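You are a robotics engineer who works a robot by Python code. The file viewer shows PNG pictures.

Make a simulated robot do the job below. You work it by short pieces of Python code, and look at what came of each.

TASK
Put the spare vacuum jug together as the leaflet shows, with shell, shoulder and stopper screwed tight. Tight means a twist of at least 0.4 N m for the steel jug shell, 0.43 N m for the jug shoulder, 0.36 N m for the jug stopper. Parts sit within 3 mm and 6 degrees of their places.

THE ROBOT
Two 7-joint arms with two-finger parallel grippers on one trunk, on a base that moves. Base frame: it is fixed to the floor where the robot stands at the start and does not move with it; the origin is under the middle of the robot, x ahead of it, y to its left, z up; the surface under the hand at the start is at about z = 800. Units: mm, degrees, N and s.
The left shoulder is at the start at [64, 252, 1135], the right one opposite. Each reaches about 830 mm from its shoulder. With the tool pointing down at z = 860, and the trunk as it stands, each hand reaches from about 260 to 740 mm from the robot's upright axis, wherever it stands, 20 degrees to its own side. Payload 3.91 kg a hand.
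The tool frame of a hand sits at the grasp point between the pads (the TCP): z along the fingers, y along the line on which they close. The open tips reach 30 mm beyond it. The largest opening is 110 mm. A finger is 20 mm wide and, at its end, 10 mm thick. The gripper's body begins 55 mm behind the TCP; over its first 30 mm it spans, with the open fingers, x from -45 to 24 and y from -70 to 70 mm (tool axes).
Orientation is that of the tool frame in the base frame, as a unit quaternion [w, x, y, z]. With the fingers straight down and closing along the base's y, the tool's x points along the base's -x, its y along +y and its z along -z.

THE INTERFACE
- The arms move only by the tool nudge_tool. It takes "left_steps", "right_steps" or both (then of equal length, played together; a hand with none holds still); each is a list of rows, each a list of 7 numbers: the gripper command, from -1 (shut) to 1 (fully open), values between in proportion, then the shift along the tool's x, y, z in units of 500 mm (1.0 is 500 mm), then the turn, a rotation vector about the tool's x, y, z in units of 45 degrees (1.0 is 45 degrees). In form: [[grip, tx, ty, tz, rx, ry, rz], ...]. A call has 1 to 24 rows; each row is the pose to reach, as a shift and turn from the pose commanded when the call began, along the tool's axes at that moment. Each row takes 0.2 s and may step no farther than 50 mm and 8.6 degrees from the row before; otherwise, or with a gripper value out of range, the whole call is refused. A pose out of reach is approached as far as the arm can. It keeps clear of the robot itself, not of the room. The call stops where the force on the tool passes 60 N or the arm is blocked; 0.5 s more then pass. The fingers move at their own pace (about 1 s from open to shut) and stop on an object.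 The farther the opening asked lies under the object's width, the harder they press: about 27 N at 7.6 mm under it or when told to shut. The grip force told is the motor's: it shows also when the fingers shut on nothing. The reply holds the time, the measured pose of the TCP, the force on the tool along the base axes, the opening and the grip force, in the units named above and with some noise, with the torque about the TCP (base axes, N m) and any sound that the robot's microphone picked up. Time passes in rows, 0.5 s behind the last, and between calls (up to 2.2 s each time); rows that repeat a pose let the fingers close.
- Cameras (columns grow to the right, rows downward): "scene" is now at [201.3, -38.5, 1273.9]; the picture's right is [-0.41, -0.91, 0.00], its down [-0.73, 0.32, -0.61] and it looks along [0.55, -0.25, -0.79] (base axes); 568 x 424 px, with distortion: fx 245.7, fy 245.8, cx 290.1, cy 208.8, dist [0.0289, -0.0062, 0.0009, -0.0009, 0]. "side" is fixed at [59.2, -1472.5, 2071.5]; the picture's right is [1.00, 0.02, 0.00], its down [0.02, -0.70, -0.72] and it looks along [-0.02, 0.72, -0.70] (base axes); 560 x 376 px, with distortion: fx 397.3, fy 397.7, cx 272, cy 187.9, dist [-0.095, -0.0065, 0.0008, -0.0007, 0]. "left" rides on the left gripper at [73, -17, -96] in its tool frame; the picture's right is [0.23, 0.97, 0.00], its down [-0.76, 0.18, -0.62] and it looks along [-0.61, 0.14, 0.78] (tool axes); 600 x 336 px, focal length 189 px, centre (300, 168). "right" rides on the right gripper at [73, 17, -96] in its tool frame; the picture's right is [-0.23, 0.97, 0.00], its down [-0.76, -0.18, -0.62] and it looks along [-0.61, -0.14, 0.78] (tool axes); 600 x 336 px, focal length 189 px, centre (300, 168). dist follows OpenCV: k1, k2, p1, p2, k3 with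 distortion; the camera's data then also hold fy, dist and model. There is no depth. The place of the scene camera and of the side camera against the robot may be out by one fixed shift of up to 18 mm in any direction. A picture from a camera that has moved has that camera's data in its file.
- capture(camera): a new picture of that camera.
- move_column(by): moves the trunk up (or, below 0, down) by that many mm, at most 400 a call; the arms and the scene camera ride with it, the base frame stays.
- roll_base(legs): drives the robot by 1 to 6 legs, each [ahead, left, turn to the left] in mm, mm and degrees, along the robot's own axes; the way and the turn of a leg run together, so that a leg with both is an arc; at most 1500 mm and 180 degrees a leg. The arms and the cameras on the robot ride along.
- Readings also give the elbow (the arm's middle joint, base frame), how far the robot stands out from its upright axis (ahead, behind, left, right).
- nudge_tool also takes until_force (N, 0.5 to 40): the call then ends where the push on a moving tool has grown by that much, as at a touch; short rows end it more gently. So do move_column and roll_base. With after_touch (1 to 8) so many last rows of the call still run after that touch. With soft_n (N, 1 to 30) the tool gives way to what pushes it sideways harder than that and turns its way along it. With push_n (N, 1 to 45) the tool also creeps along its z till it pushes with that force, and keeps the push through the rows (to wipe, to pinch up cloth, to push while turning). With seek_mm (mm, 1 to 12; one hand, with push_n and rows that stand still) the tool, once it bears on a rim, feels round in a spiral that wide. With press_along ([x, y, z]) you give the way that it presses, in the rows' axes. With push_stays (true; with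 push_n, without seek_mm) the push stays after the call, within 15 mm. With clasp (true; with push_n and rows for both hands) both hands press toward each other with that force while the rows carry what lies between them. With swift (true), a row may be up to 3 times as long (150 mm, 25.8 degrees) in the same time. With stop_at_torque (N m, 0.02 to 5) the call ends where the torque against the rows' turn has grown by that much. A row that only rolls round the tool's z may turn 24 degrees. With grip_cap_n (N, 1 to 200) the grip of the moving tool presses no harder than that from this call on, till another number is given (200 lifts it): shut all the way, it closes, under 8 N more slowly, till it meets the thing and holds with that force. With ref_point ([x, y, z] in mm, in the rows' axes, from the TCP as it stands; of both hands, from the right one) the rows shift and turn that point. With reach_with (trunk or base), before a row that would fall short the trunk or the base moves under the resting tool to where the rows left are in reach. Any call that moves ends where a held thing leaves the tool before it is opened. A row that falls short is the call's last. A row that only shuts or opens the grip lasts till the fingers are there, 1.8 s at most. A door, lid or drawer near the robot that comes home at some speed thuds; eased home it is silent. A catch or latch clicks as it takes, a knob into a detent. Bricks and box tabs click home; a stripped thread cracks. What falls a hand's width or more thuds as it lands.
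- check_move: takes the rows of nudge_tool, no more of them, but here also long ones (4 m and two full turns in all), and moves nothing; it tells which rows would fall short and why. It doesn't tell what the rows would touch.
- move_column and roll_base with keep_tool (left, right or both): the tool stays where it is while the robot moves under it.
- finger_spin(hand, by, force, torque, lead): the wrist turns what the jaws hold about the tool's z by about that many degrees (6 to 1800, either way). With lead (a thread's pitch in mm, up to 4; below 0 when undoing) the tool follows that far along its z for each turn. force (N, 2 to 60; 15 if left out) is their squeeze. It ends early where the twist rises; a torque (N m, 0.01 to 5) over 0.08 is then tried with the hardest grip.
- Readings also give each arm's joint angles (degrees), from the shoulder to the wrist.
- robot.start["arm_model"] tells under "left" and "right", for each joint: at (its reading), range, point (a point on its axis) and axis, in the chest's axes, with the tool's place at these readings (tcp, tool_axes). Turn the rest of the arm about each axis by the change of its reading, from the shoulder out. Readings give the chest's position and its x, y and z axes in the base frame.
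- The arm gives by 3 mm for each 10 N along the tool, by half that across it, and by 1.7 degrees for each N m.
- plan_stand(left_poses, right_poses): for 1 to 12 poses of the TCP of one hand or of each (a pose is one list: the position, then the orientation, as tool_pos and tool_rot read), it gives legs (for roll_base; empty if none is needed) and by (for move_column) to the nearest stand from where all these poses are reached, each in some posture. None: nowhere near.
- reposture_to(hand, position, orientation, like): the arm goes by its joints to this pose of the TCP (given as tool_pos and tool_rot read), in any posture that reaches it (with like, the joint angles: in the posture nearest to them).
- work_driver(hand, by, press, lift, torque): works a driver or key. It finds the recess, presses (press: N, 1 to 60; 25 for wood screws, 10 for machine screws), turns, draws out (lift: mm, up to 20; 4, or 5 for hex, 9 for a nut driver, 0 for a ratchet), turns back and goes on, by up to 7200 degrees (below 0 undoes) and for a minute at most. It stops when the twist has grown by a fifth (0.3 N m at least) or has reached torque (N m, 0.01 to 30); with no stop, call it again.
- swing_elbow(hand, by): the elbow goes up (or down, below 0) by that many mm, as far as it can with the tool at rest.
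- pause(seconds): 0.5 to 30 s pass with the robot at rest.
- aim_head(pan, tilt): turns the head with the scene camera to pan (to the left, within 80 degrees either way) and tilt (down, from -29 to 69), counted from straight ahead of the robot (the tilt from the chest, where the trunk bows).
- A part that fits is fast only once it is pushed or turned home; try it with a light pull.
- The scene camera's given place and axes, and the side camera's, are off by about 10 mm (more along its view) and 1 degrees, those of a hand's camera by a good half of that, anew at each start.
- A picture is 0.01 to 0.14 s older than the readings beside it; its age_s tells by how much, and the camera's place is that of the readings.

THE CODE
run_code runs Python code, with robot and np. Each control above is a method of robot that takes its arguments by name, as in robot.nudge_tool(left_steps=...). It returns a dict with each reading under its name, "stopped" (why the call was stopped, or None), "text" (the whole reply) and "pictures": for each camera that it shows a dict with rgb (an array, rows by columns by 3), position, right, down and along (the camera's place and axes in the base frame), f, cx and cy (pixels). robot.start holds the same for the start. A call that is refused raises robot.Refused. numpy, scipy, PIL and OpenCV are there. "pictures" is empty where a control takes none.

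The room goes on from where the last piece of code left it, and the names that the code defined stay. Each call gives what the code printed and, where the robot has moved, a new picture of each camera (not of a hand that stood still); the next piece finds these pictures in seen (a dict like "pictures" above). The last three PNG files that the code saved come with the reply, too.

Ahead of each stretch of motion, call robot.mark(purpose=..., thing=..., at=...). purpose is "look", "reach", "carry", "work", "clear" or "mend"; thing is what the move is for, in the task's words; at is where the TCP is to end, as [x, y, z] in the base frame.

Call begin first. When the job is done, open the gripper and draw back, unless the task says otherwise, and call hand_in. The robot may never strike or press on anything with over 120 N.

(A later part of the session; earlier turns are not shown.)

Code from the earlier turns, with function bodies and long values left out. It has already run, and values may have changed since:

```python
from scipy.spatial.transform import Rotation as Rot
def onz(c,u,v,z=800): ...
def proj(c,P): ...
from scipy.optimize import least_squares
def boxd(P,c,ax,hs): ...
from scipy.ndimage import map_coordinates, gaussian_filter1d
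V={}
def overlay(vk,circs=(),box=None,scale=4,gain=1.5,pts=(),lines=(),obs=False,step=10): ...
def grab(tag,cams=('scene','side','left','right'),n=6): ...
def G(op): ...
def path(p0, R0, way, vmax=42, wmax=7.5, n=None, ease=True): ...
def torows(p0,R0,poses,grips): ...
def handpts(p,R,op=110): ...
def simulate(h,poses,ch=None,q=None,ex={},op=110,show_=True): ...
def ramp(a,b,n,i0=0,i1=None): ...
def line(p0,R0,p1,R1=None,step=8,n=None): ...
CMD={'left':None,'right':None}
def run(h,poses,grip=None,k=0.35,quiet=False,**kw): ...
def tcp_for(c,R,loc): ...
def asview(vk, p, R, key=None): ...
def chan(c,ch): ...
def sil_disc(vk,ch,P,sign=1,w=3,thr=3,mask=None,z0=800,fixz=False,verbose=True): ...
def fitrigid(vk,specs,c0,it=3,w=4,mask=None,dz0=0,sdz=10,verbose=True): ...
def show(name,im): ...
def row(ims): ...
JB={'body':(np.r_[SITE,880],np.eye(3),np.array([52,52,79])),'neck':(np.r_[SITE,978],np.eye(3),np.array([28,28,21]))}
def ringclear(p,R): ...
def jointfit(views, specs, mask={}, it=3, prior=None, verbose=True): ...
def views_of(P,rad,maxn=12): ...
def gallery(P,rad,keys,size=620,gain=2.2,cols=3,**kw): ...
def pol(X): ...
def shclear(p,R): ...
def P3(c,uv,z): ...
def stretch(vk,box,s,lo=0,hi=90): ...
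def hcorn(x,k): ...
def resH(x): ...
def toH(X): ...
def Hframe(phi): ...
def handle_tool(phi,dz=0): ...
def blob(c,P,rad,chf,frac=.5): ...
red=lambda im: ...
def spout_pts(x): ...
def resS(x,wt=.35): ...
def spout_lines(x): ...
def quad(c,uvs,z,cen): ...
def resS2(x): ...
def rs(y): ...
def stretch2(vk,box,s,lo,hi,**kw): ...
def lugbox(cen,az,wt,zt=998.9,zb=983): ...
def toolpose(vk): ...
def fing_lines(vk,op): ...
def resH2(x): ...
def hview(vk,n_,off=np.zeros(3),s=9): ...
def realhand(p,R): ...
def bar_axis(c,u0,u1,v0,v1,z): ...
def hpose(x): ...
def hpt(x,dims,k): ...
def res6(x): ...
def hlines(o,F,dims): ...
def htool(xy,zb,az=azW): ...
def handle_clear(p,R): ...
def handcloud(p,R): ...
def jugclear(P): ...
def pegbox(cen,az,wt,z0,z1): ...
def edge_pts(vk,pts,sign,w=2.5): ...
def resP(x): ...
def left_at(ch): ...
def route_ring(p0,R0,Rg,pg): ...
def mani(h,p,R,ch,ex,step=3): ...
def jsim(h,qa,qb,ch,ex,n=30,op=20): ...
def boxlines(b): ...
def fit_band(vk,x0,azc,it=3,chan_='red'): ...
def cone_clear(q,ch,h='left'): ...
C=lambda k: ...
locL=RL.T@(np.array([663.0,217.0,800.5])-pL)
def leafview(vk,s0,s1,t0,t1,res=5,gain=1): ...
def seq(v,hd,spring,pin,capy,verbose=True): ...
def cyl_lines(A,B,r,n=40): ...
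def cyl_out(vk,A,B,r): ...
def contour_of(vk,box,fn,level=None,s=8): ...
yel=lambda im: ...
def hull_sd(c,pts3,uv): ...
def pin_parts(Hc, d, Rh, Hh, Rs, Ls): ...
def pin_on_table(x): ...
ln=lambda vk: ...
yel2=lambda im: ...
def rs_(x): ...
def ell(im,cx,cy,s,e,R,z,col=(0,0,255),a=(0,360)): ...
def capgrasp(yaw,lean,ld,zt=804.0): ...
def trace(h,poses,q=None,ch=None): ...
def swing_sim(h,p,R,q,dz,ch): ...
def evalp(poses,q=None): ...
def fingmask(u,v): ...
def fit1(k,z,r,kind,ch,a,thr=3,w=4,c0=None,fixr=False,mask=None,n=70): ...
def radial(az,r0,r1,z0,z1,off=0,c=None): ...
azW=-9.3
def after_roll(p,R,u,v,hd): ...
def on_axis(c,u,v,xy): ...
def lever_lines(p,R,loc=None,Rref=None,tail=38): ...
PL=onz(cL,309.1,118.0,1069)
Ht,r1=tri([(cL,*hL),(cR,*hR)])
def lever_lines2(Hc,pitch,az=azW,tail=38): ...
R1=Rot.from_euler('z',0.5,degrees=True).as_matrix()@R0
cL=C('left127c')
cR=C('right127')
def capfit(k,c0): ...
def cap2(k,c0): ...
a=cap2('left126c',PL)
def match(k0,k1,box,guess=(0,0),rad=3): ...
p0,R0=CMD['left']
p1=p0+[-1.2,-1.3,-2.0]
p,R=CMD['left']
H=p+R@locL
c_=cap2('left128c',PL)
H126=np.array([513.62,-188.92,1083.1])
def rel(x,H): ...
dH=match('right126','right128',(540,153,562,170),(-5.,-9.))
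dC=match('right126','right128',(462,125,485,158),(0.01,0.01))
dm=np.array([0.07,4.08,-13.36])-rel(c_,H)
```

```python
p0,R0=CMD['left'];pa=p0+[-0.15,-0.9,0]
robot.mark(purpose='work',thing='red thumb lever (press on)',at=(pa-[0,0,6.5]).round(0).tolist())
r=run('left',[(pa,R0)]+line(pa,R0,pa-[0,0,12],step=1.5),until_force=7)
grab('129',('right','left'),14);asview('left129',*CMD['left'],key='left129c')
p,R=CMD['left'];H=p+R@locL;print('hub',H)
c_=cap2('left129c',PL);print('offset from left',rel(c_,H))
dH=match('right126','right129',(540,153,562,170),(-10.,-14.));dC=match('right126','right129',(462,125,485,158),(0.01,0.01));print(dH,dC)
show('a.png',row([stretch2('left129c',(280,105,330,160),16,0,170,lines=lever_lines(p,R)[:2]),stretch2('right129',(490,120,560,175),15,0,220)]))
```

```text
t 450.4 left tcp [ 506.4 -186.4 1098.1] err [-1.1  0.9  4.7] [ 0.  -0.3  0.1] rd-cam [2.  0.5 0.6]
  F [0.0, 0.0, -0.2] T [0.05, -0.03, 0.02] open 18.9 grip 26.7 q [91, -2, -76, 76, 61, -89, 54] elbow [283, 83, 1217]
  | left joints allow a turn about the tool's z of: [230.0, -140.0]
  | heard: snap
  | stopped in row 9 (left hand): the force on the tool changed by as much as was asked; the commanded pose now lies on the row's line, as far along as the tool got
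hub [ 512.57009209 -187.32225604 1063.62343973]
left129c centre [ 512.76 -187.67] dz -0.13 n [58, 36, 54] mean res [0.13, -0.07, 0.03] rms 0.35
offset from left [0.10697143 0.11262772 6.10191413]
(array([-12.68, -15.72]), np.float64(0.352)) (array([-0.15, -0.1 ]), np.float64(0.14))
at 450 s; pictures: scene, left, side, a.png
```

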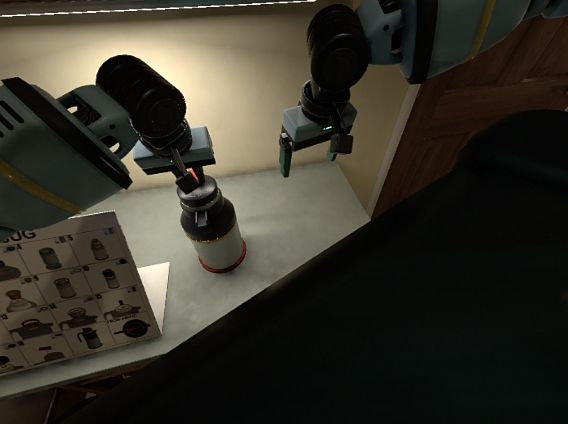

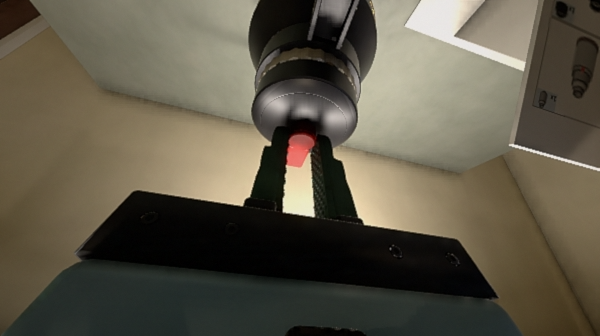

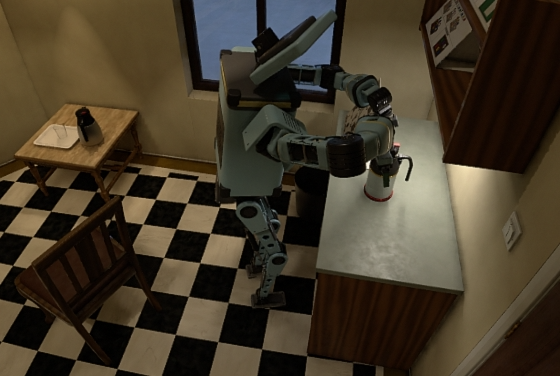

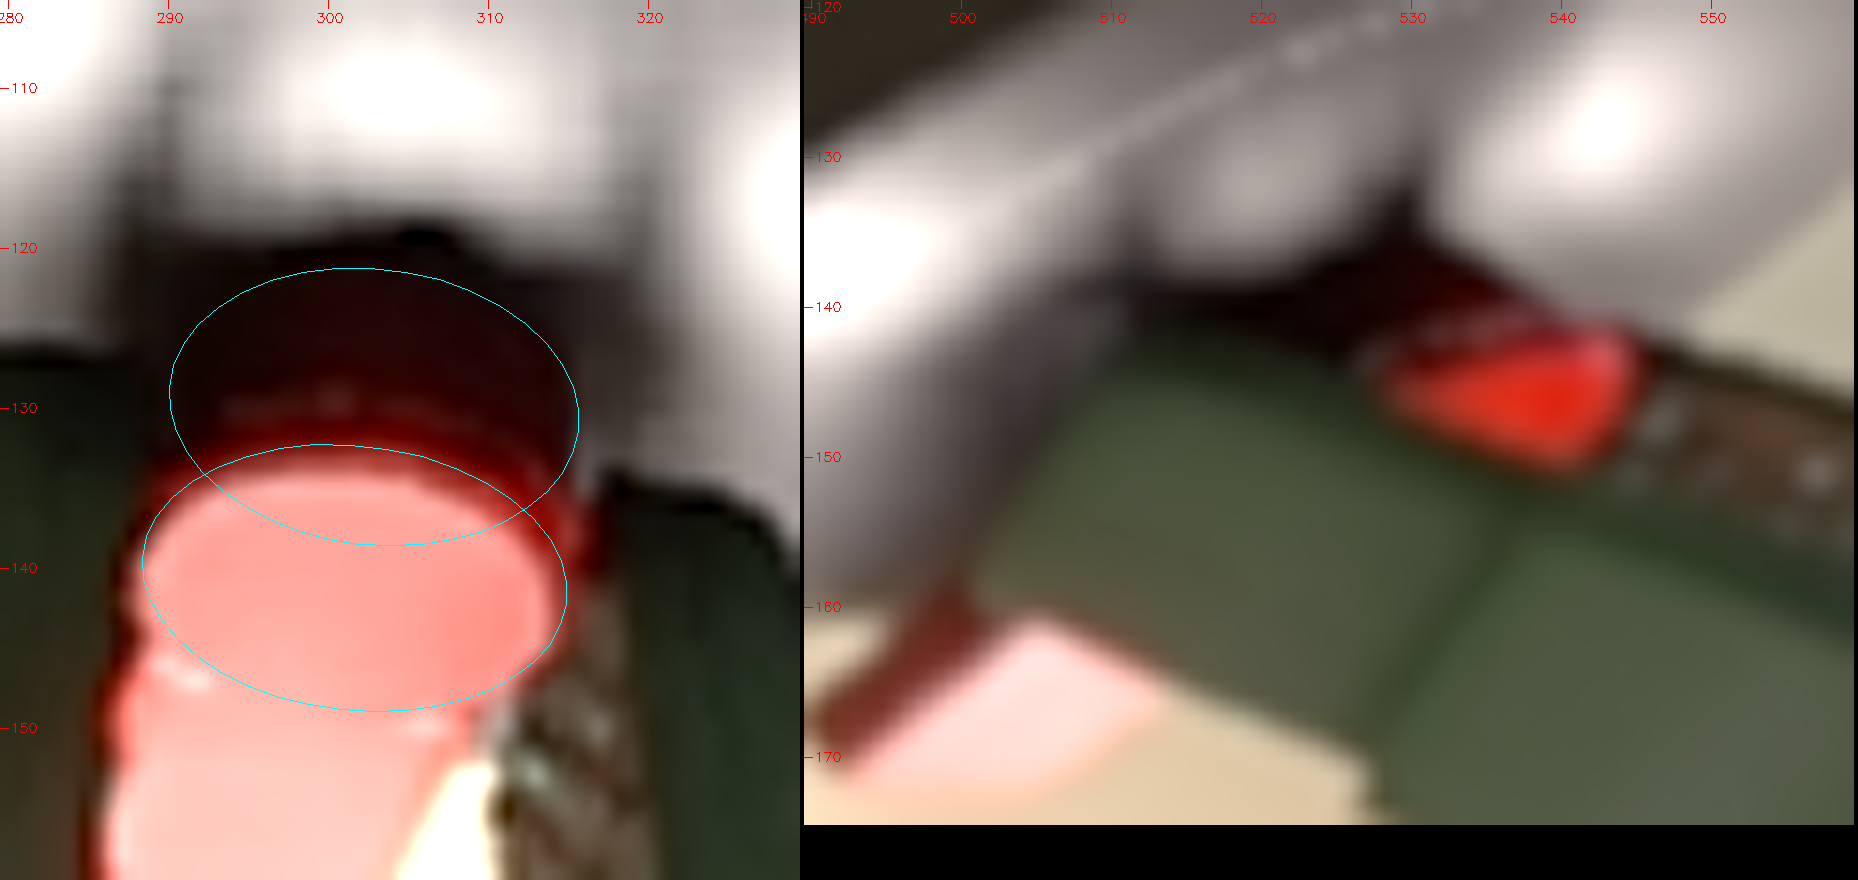

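```python
p0,R0=CMD['left']
robot.mark(purpose='work',thing='red thumb lever (light pull to check)',at=(p0+[0,0,1.5]).round(0).tolist())
r=run('left',line(p0,R0,p0+[0,0,4],step=.8),until_force=2.5)
grab('130',('right','left'),14);asview('left130',*CMD['left'],key='left130c')
p,R=CMD['left'];H=p+R@locL;c_=cap2('left130c',PL);print('offset from left',rel(c_,H))
print(match('right129','right130',(526,138,548,154),(.01,.01)),match('right129','right130',(462,125,485,158),(0.01,0.01)))
```

```text
t 451.6 left tcp [ 506.6 -186.4 1098.1] err [-1.   0.9 -4. ] [ 0.  -0.2  0.1] rd-cam [1.9 0.5 0.6]
  F [-0.7, 0.0, -0.9] T [0.04, -0.02, 0.0] open 18.9 grip 27.0 q [91, -2, -76, 76, 61, -89, 54] elbow [283, 83, 1217]
  | left joints allow a turn about the tool's z of: [230.0, -140.0]
  | stopped in row 4 (left hand): the force on the tool changed by as much as was asked; the commanded pose now lies on the row's line, as far along as the tool got
left130c centre [ 512.79 -187.67] dz -0.14 n [58, 37, 54] mean res [0.13, -0.07, 0.03] rms 0.35
offset from left [0.13767095 0.10951862 6.08827551]
(array([-0.1 , -0.27]), np.float64(0.126)) (array([-0.07, -0.09]), np.float64(0.147))
at 452 s; pictures: scene, side
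```

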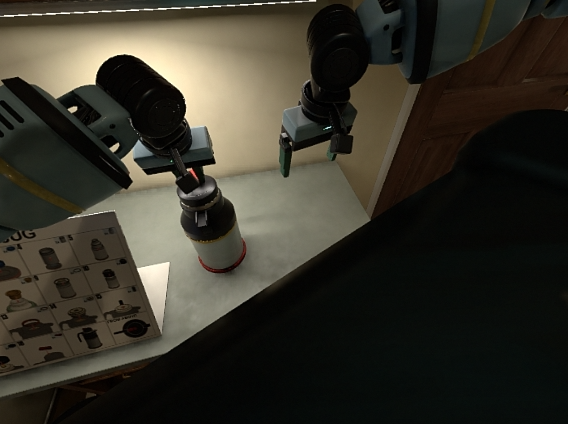

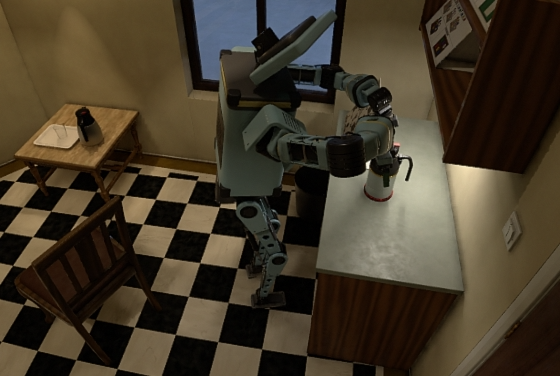

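```python
p0,R0=CMD['left']
p1=p0+[-95,55,75]
poses=[(p0,R0)]*2+path(p0,R0,[(p0+[-8,1.5,26],R0),(p1,R0)],vmax=28)
gs=[G(46)]*3+ramp(G(46),G(80),len(poses)-3)
q=simulate('left',poses,ex=JB,op=80)
ck=robot.check_move(left_steps=torows(p0,R0,poses,gs))['text'];print(ck[-300:])
if 'every row is in reach' in ck:
    robot.mark(purpose='clear',thing='red thumb lever',at=p1.round(0).tolist())
    r=run('left',poses,gs)
    grab('131',('right','left','scene','side'),14);asview('left131',*CMD['left'],key='left131c')
    show('a.png',gallery([514,-187,1030],110,['left131c','right131','scene131'],gain=1.4))
    show('b.png',row([overlay('scene131',scale=2,gain=1.4,step=50),overlay('side131',box=(300,60,480,310),scale=3,gain=1.4,step=50)]))
```

```text
rows 9 end q [  94.   10.  -69.  104.   69. -103.   67.] elbow [ 271.  159. 1241.] {'leaflet': (99, 1), 'cabinet': (131, 0), 'wall': (309, 0), 'counter': (267, 1), 'body': (97, 1), 'neck': (24, 1), 'handle': (67, 1), 'spout': (59, 1)}
every row is in reach
t 454.1 left tcp [ 413.3 -130.  1175.3] err [0.7 2.4 2.2] [ 0.1 -0.  -0.1] rd-cam [ 0.8 -1.5 -1.6]
  F [-0.3, 0.0, -0.1] T [0.03, 0.01, -0.01] open 80.2 grip 0.1 q [97, 12, -72, 104, 72, -100, 68] elbow [268, 165, 1258]
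  | left joints allow a turn about the tool's z of: [240.0, -110.0]
at 454 s; pictures: scene, left, side, a.png, b.png
```

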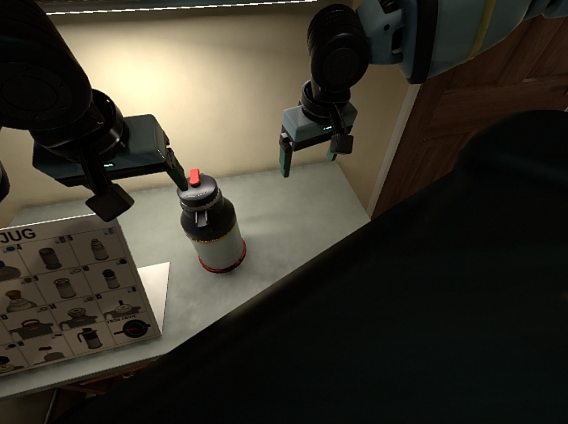

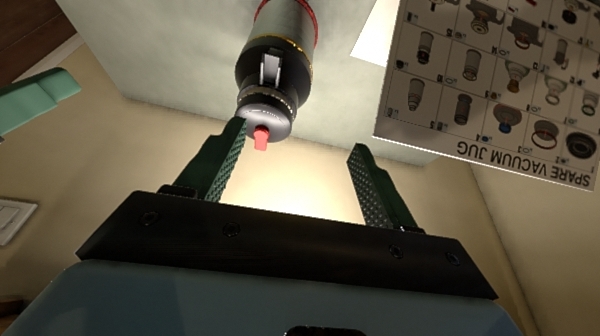

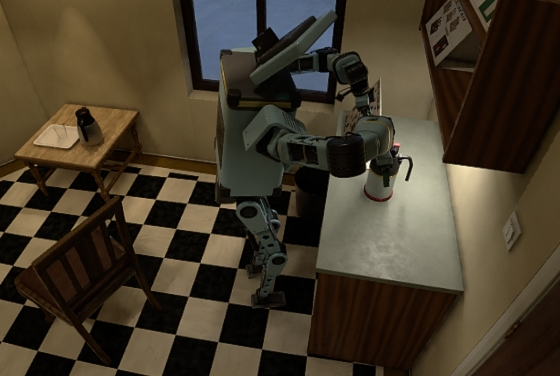

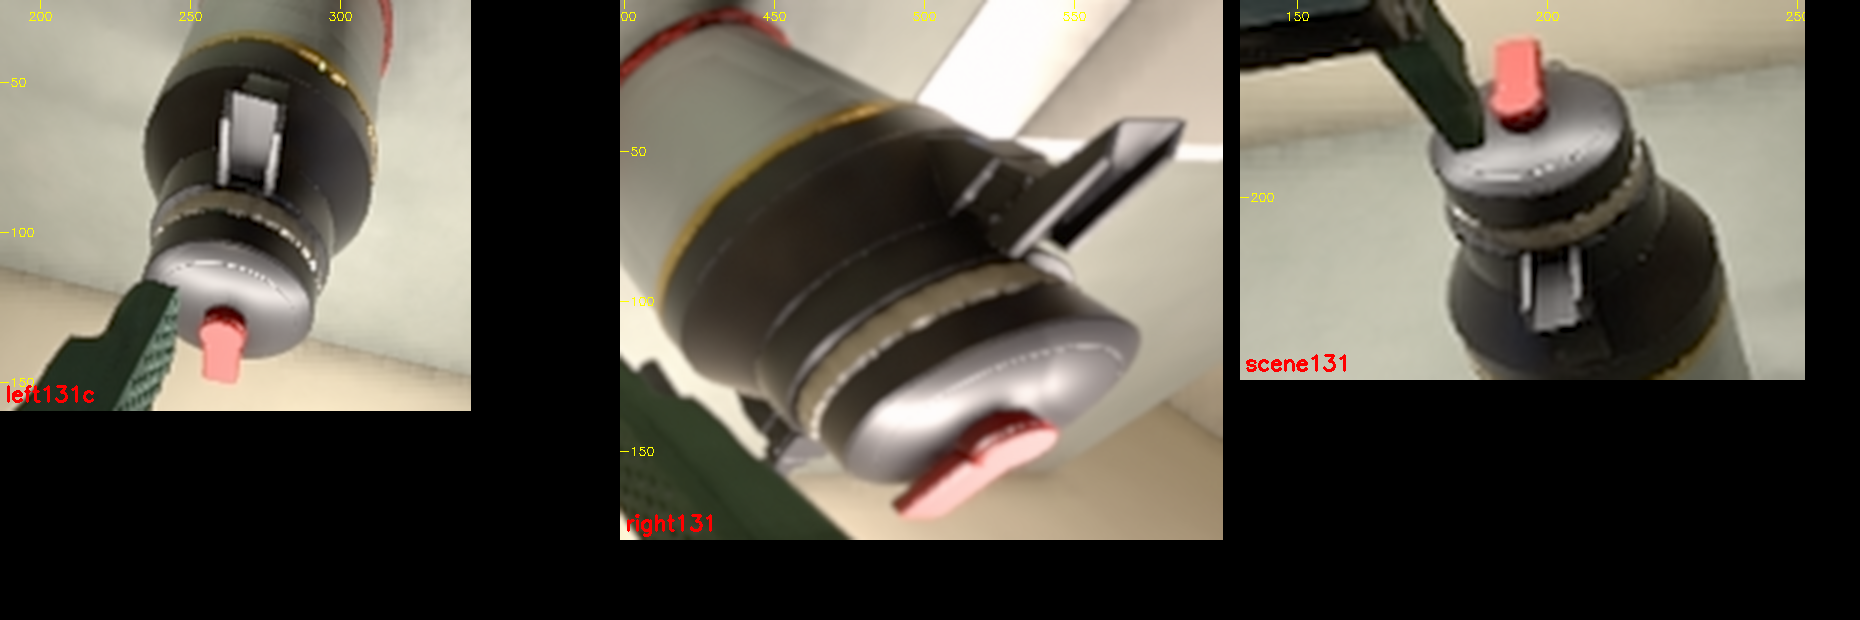

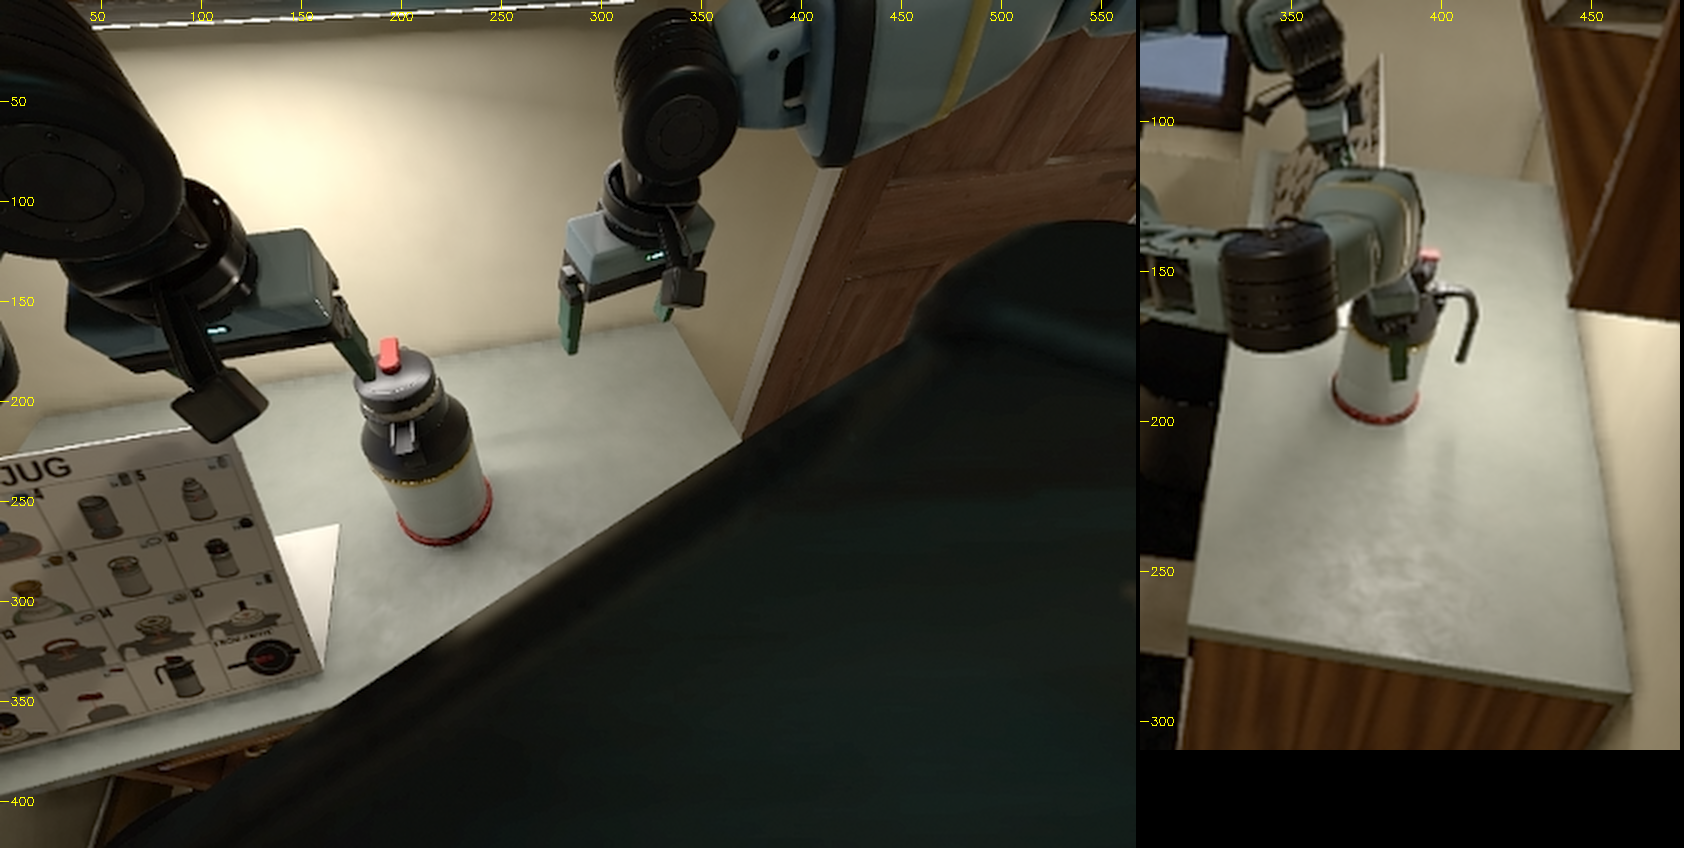

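```python
c=C('left131c')
show('a.png',row([overlay('left131c',box=(245,118,278,156),scale=22,gain=1.0),overlay('left131c',box=(252,48,288,92),scale=19,gain=1.5)]))
m=chan(c,'R')-chan(c,'G');yy,xx=np.nonzero((m>45)&(chan(c,'R')>200));sel=(yy>125)&(yy<156)&(xx>245)&(xx<278)
P=np.array([onz(c,u,v,1073) for u,v in zip(xx[sel],yy[sel])])[:,:2];w_,v_=np.linalg.eigh(np.cov(P.T));d=v_[:,1]*np.sign(v_[0,1])
print('lever azimuth',np.degrees(np.arctan2(d[1],d[0])).round(1),len(P))
for h in ('left','right'):
    pts=np.array(handpts(*CMD[h],80 if h=='left' else 96));print(h,'gap to jug',round(min(boxd(P_,*bx_) for P_ in pts for bx_ in JB.values())),'to lever',round(np.linalg.norm(pts-[514,-187,1073],axis=1).min()))
```

```text
lever azimuth -8.9 258
left gap to jug 113 to lever 117
right gap to jug 134 to lever 176
at 454 s; pictures: a.png
```

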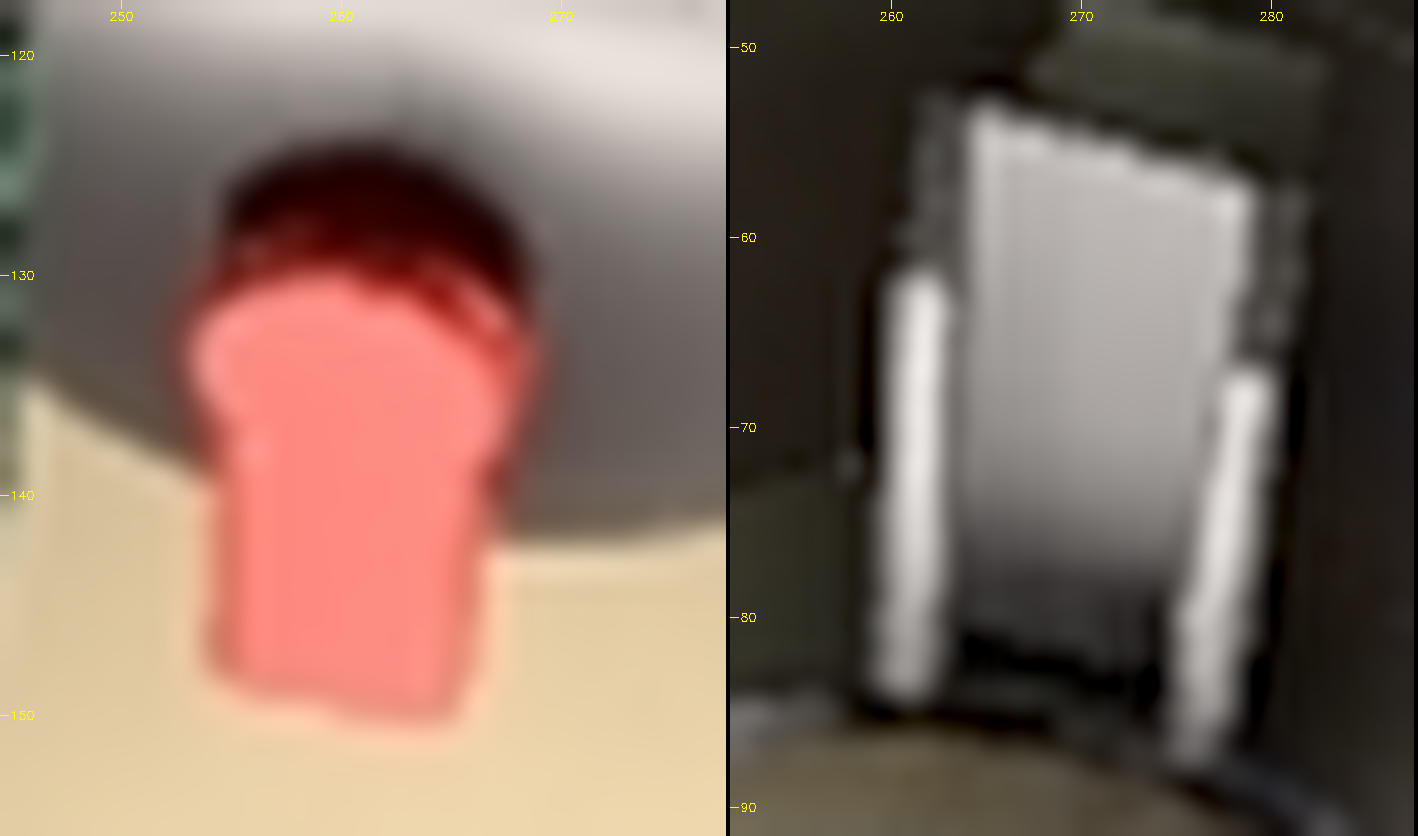

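Request:
hand_in()

```text
Handed in.
```

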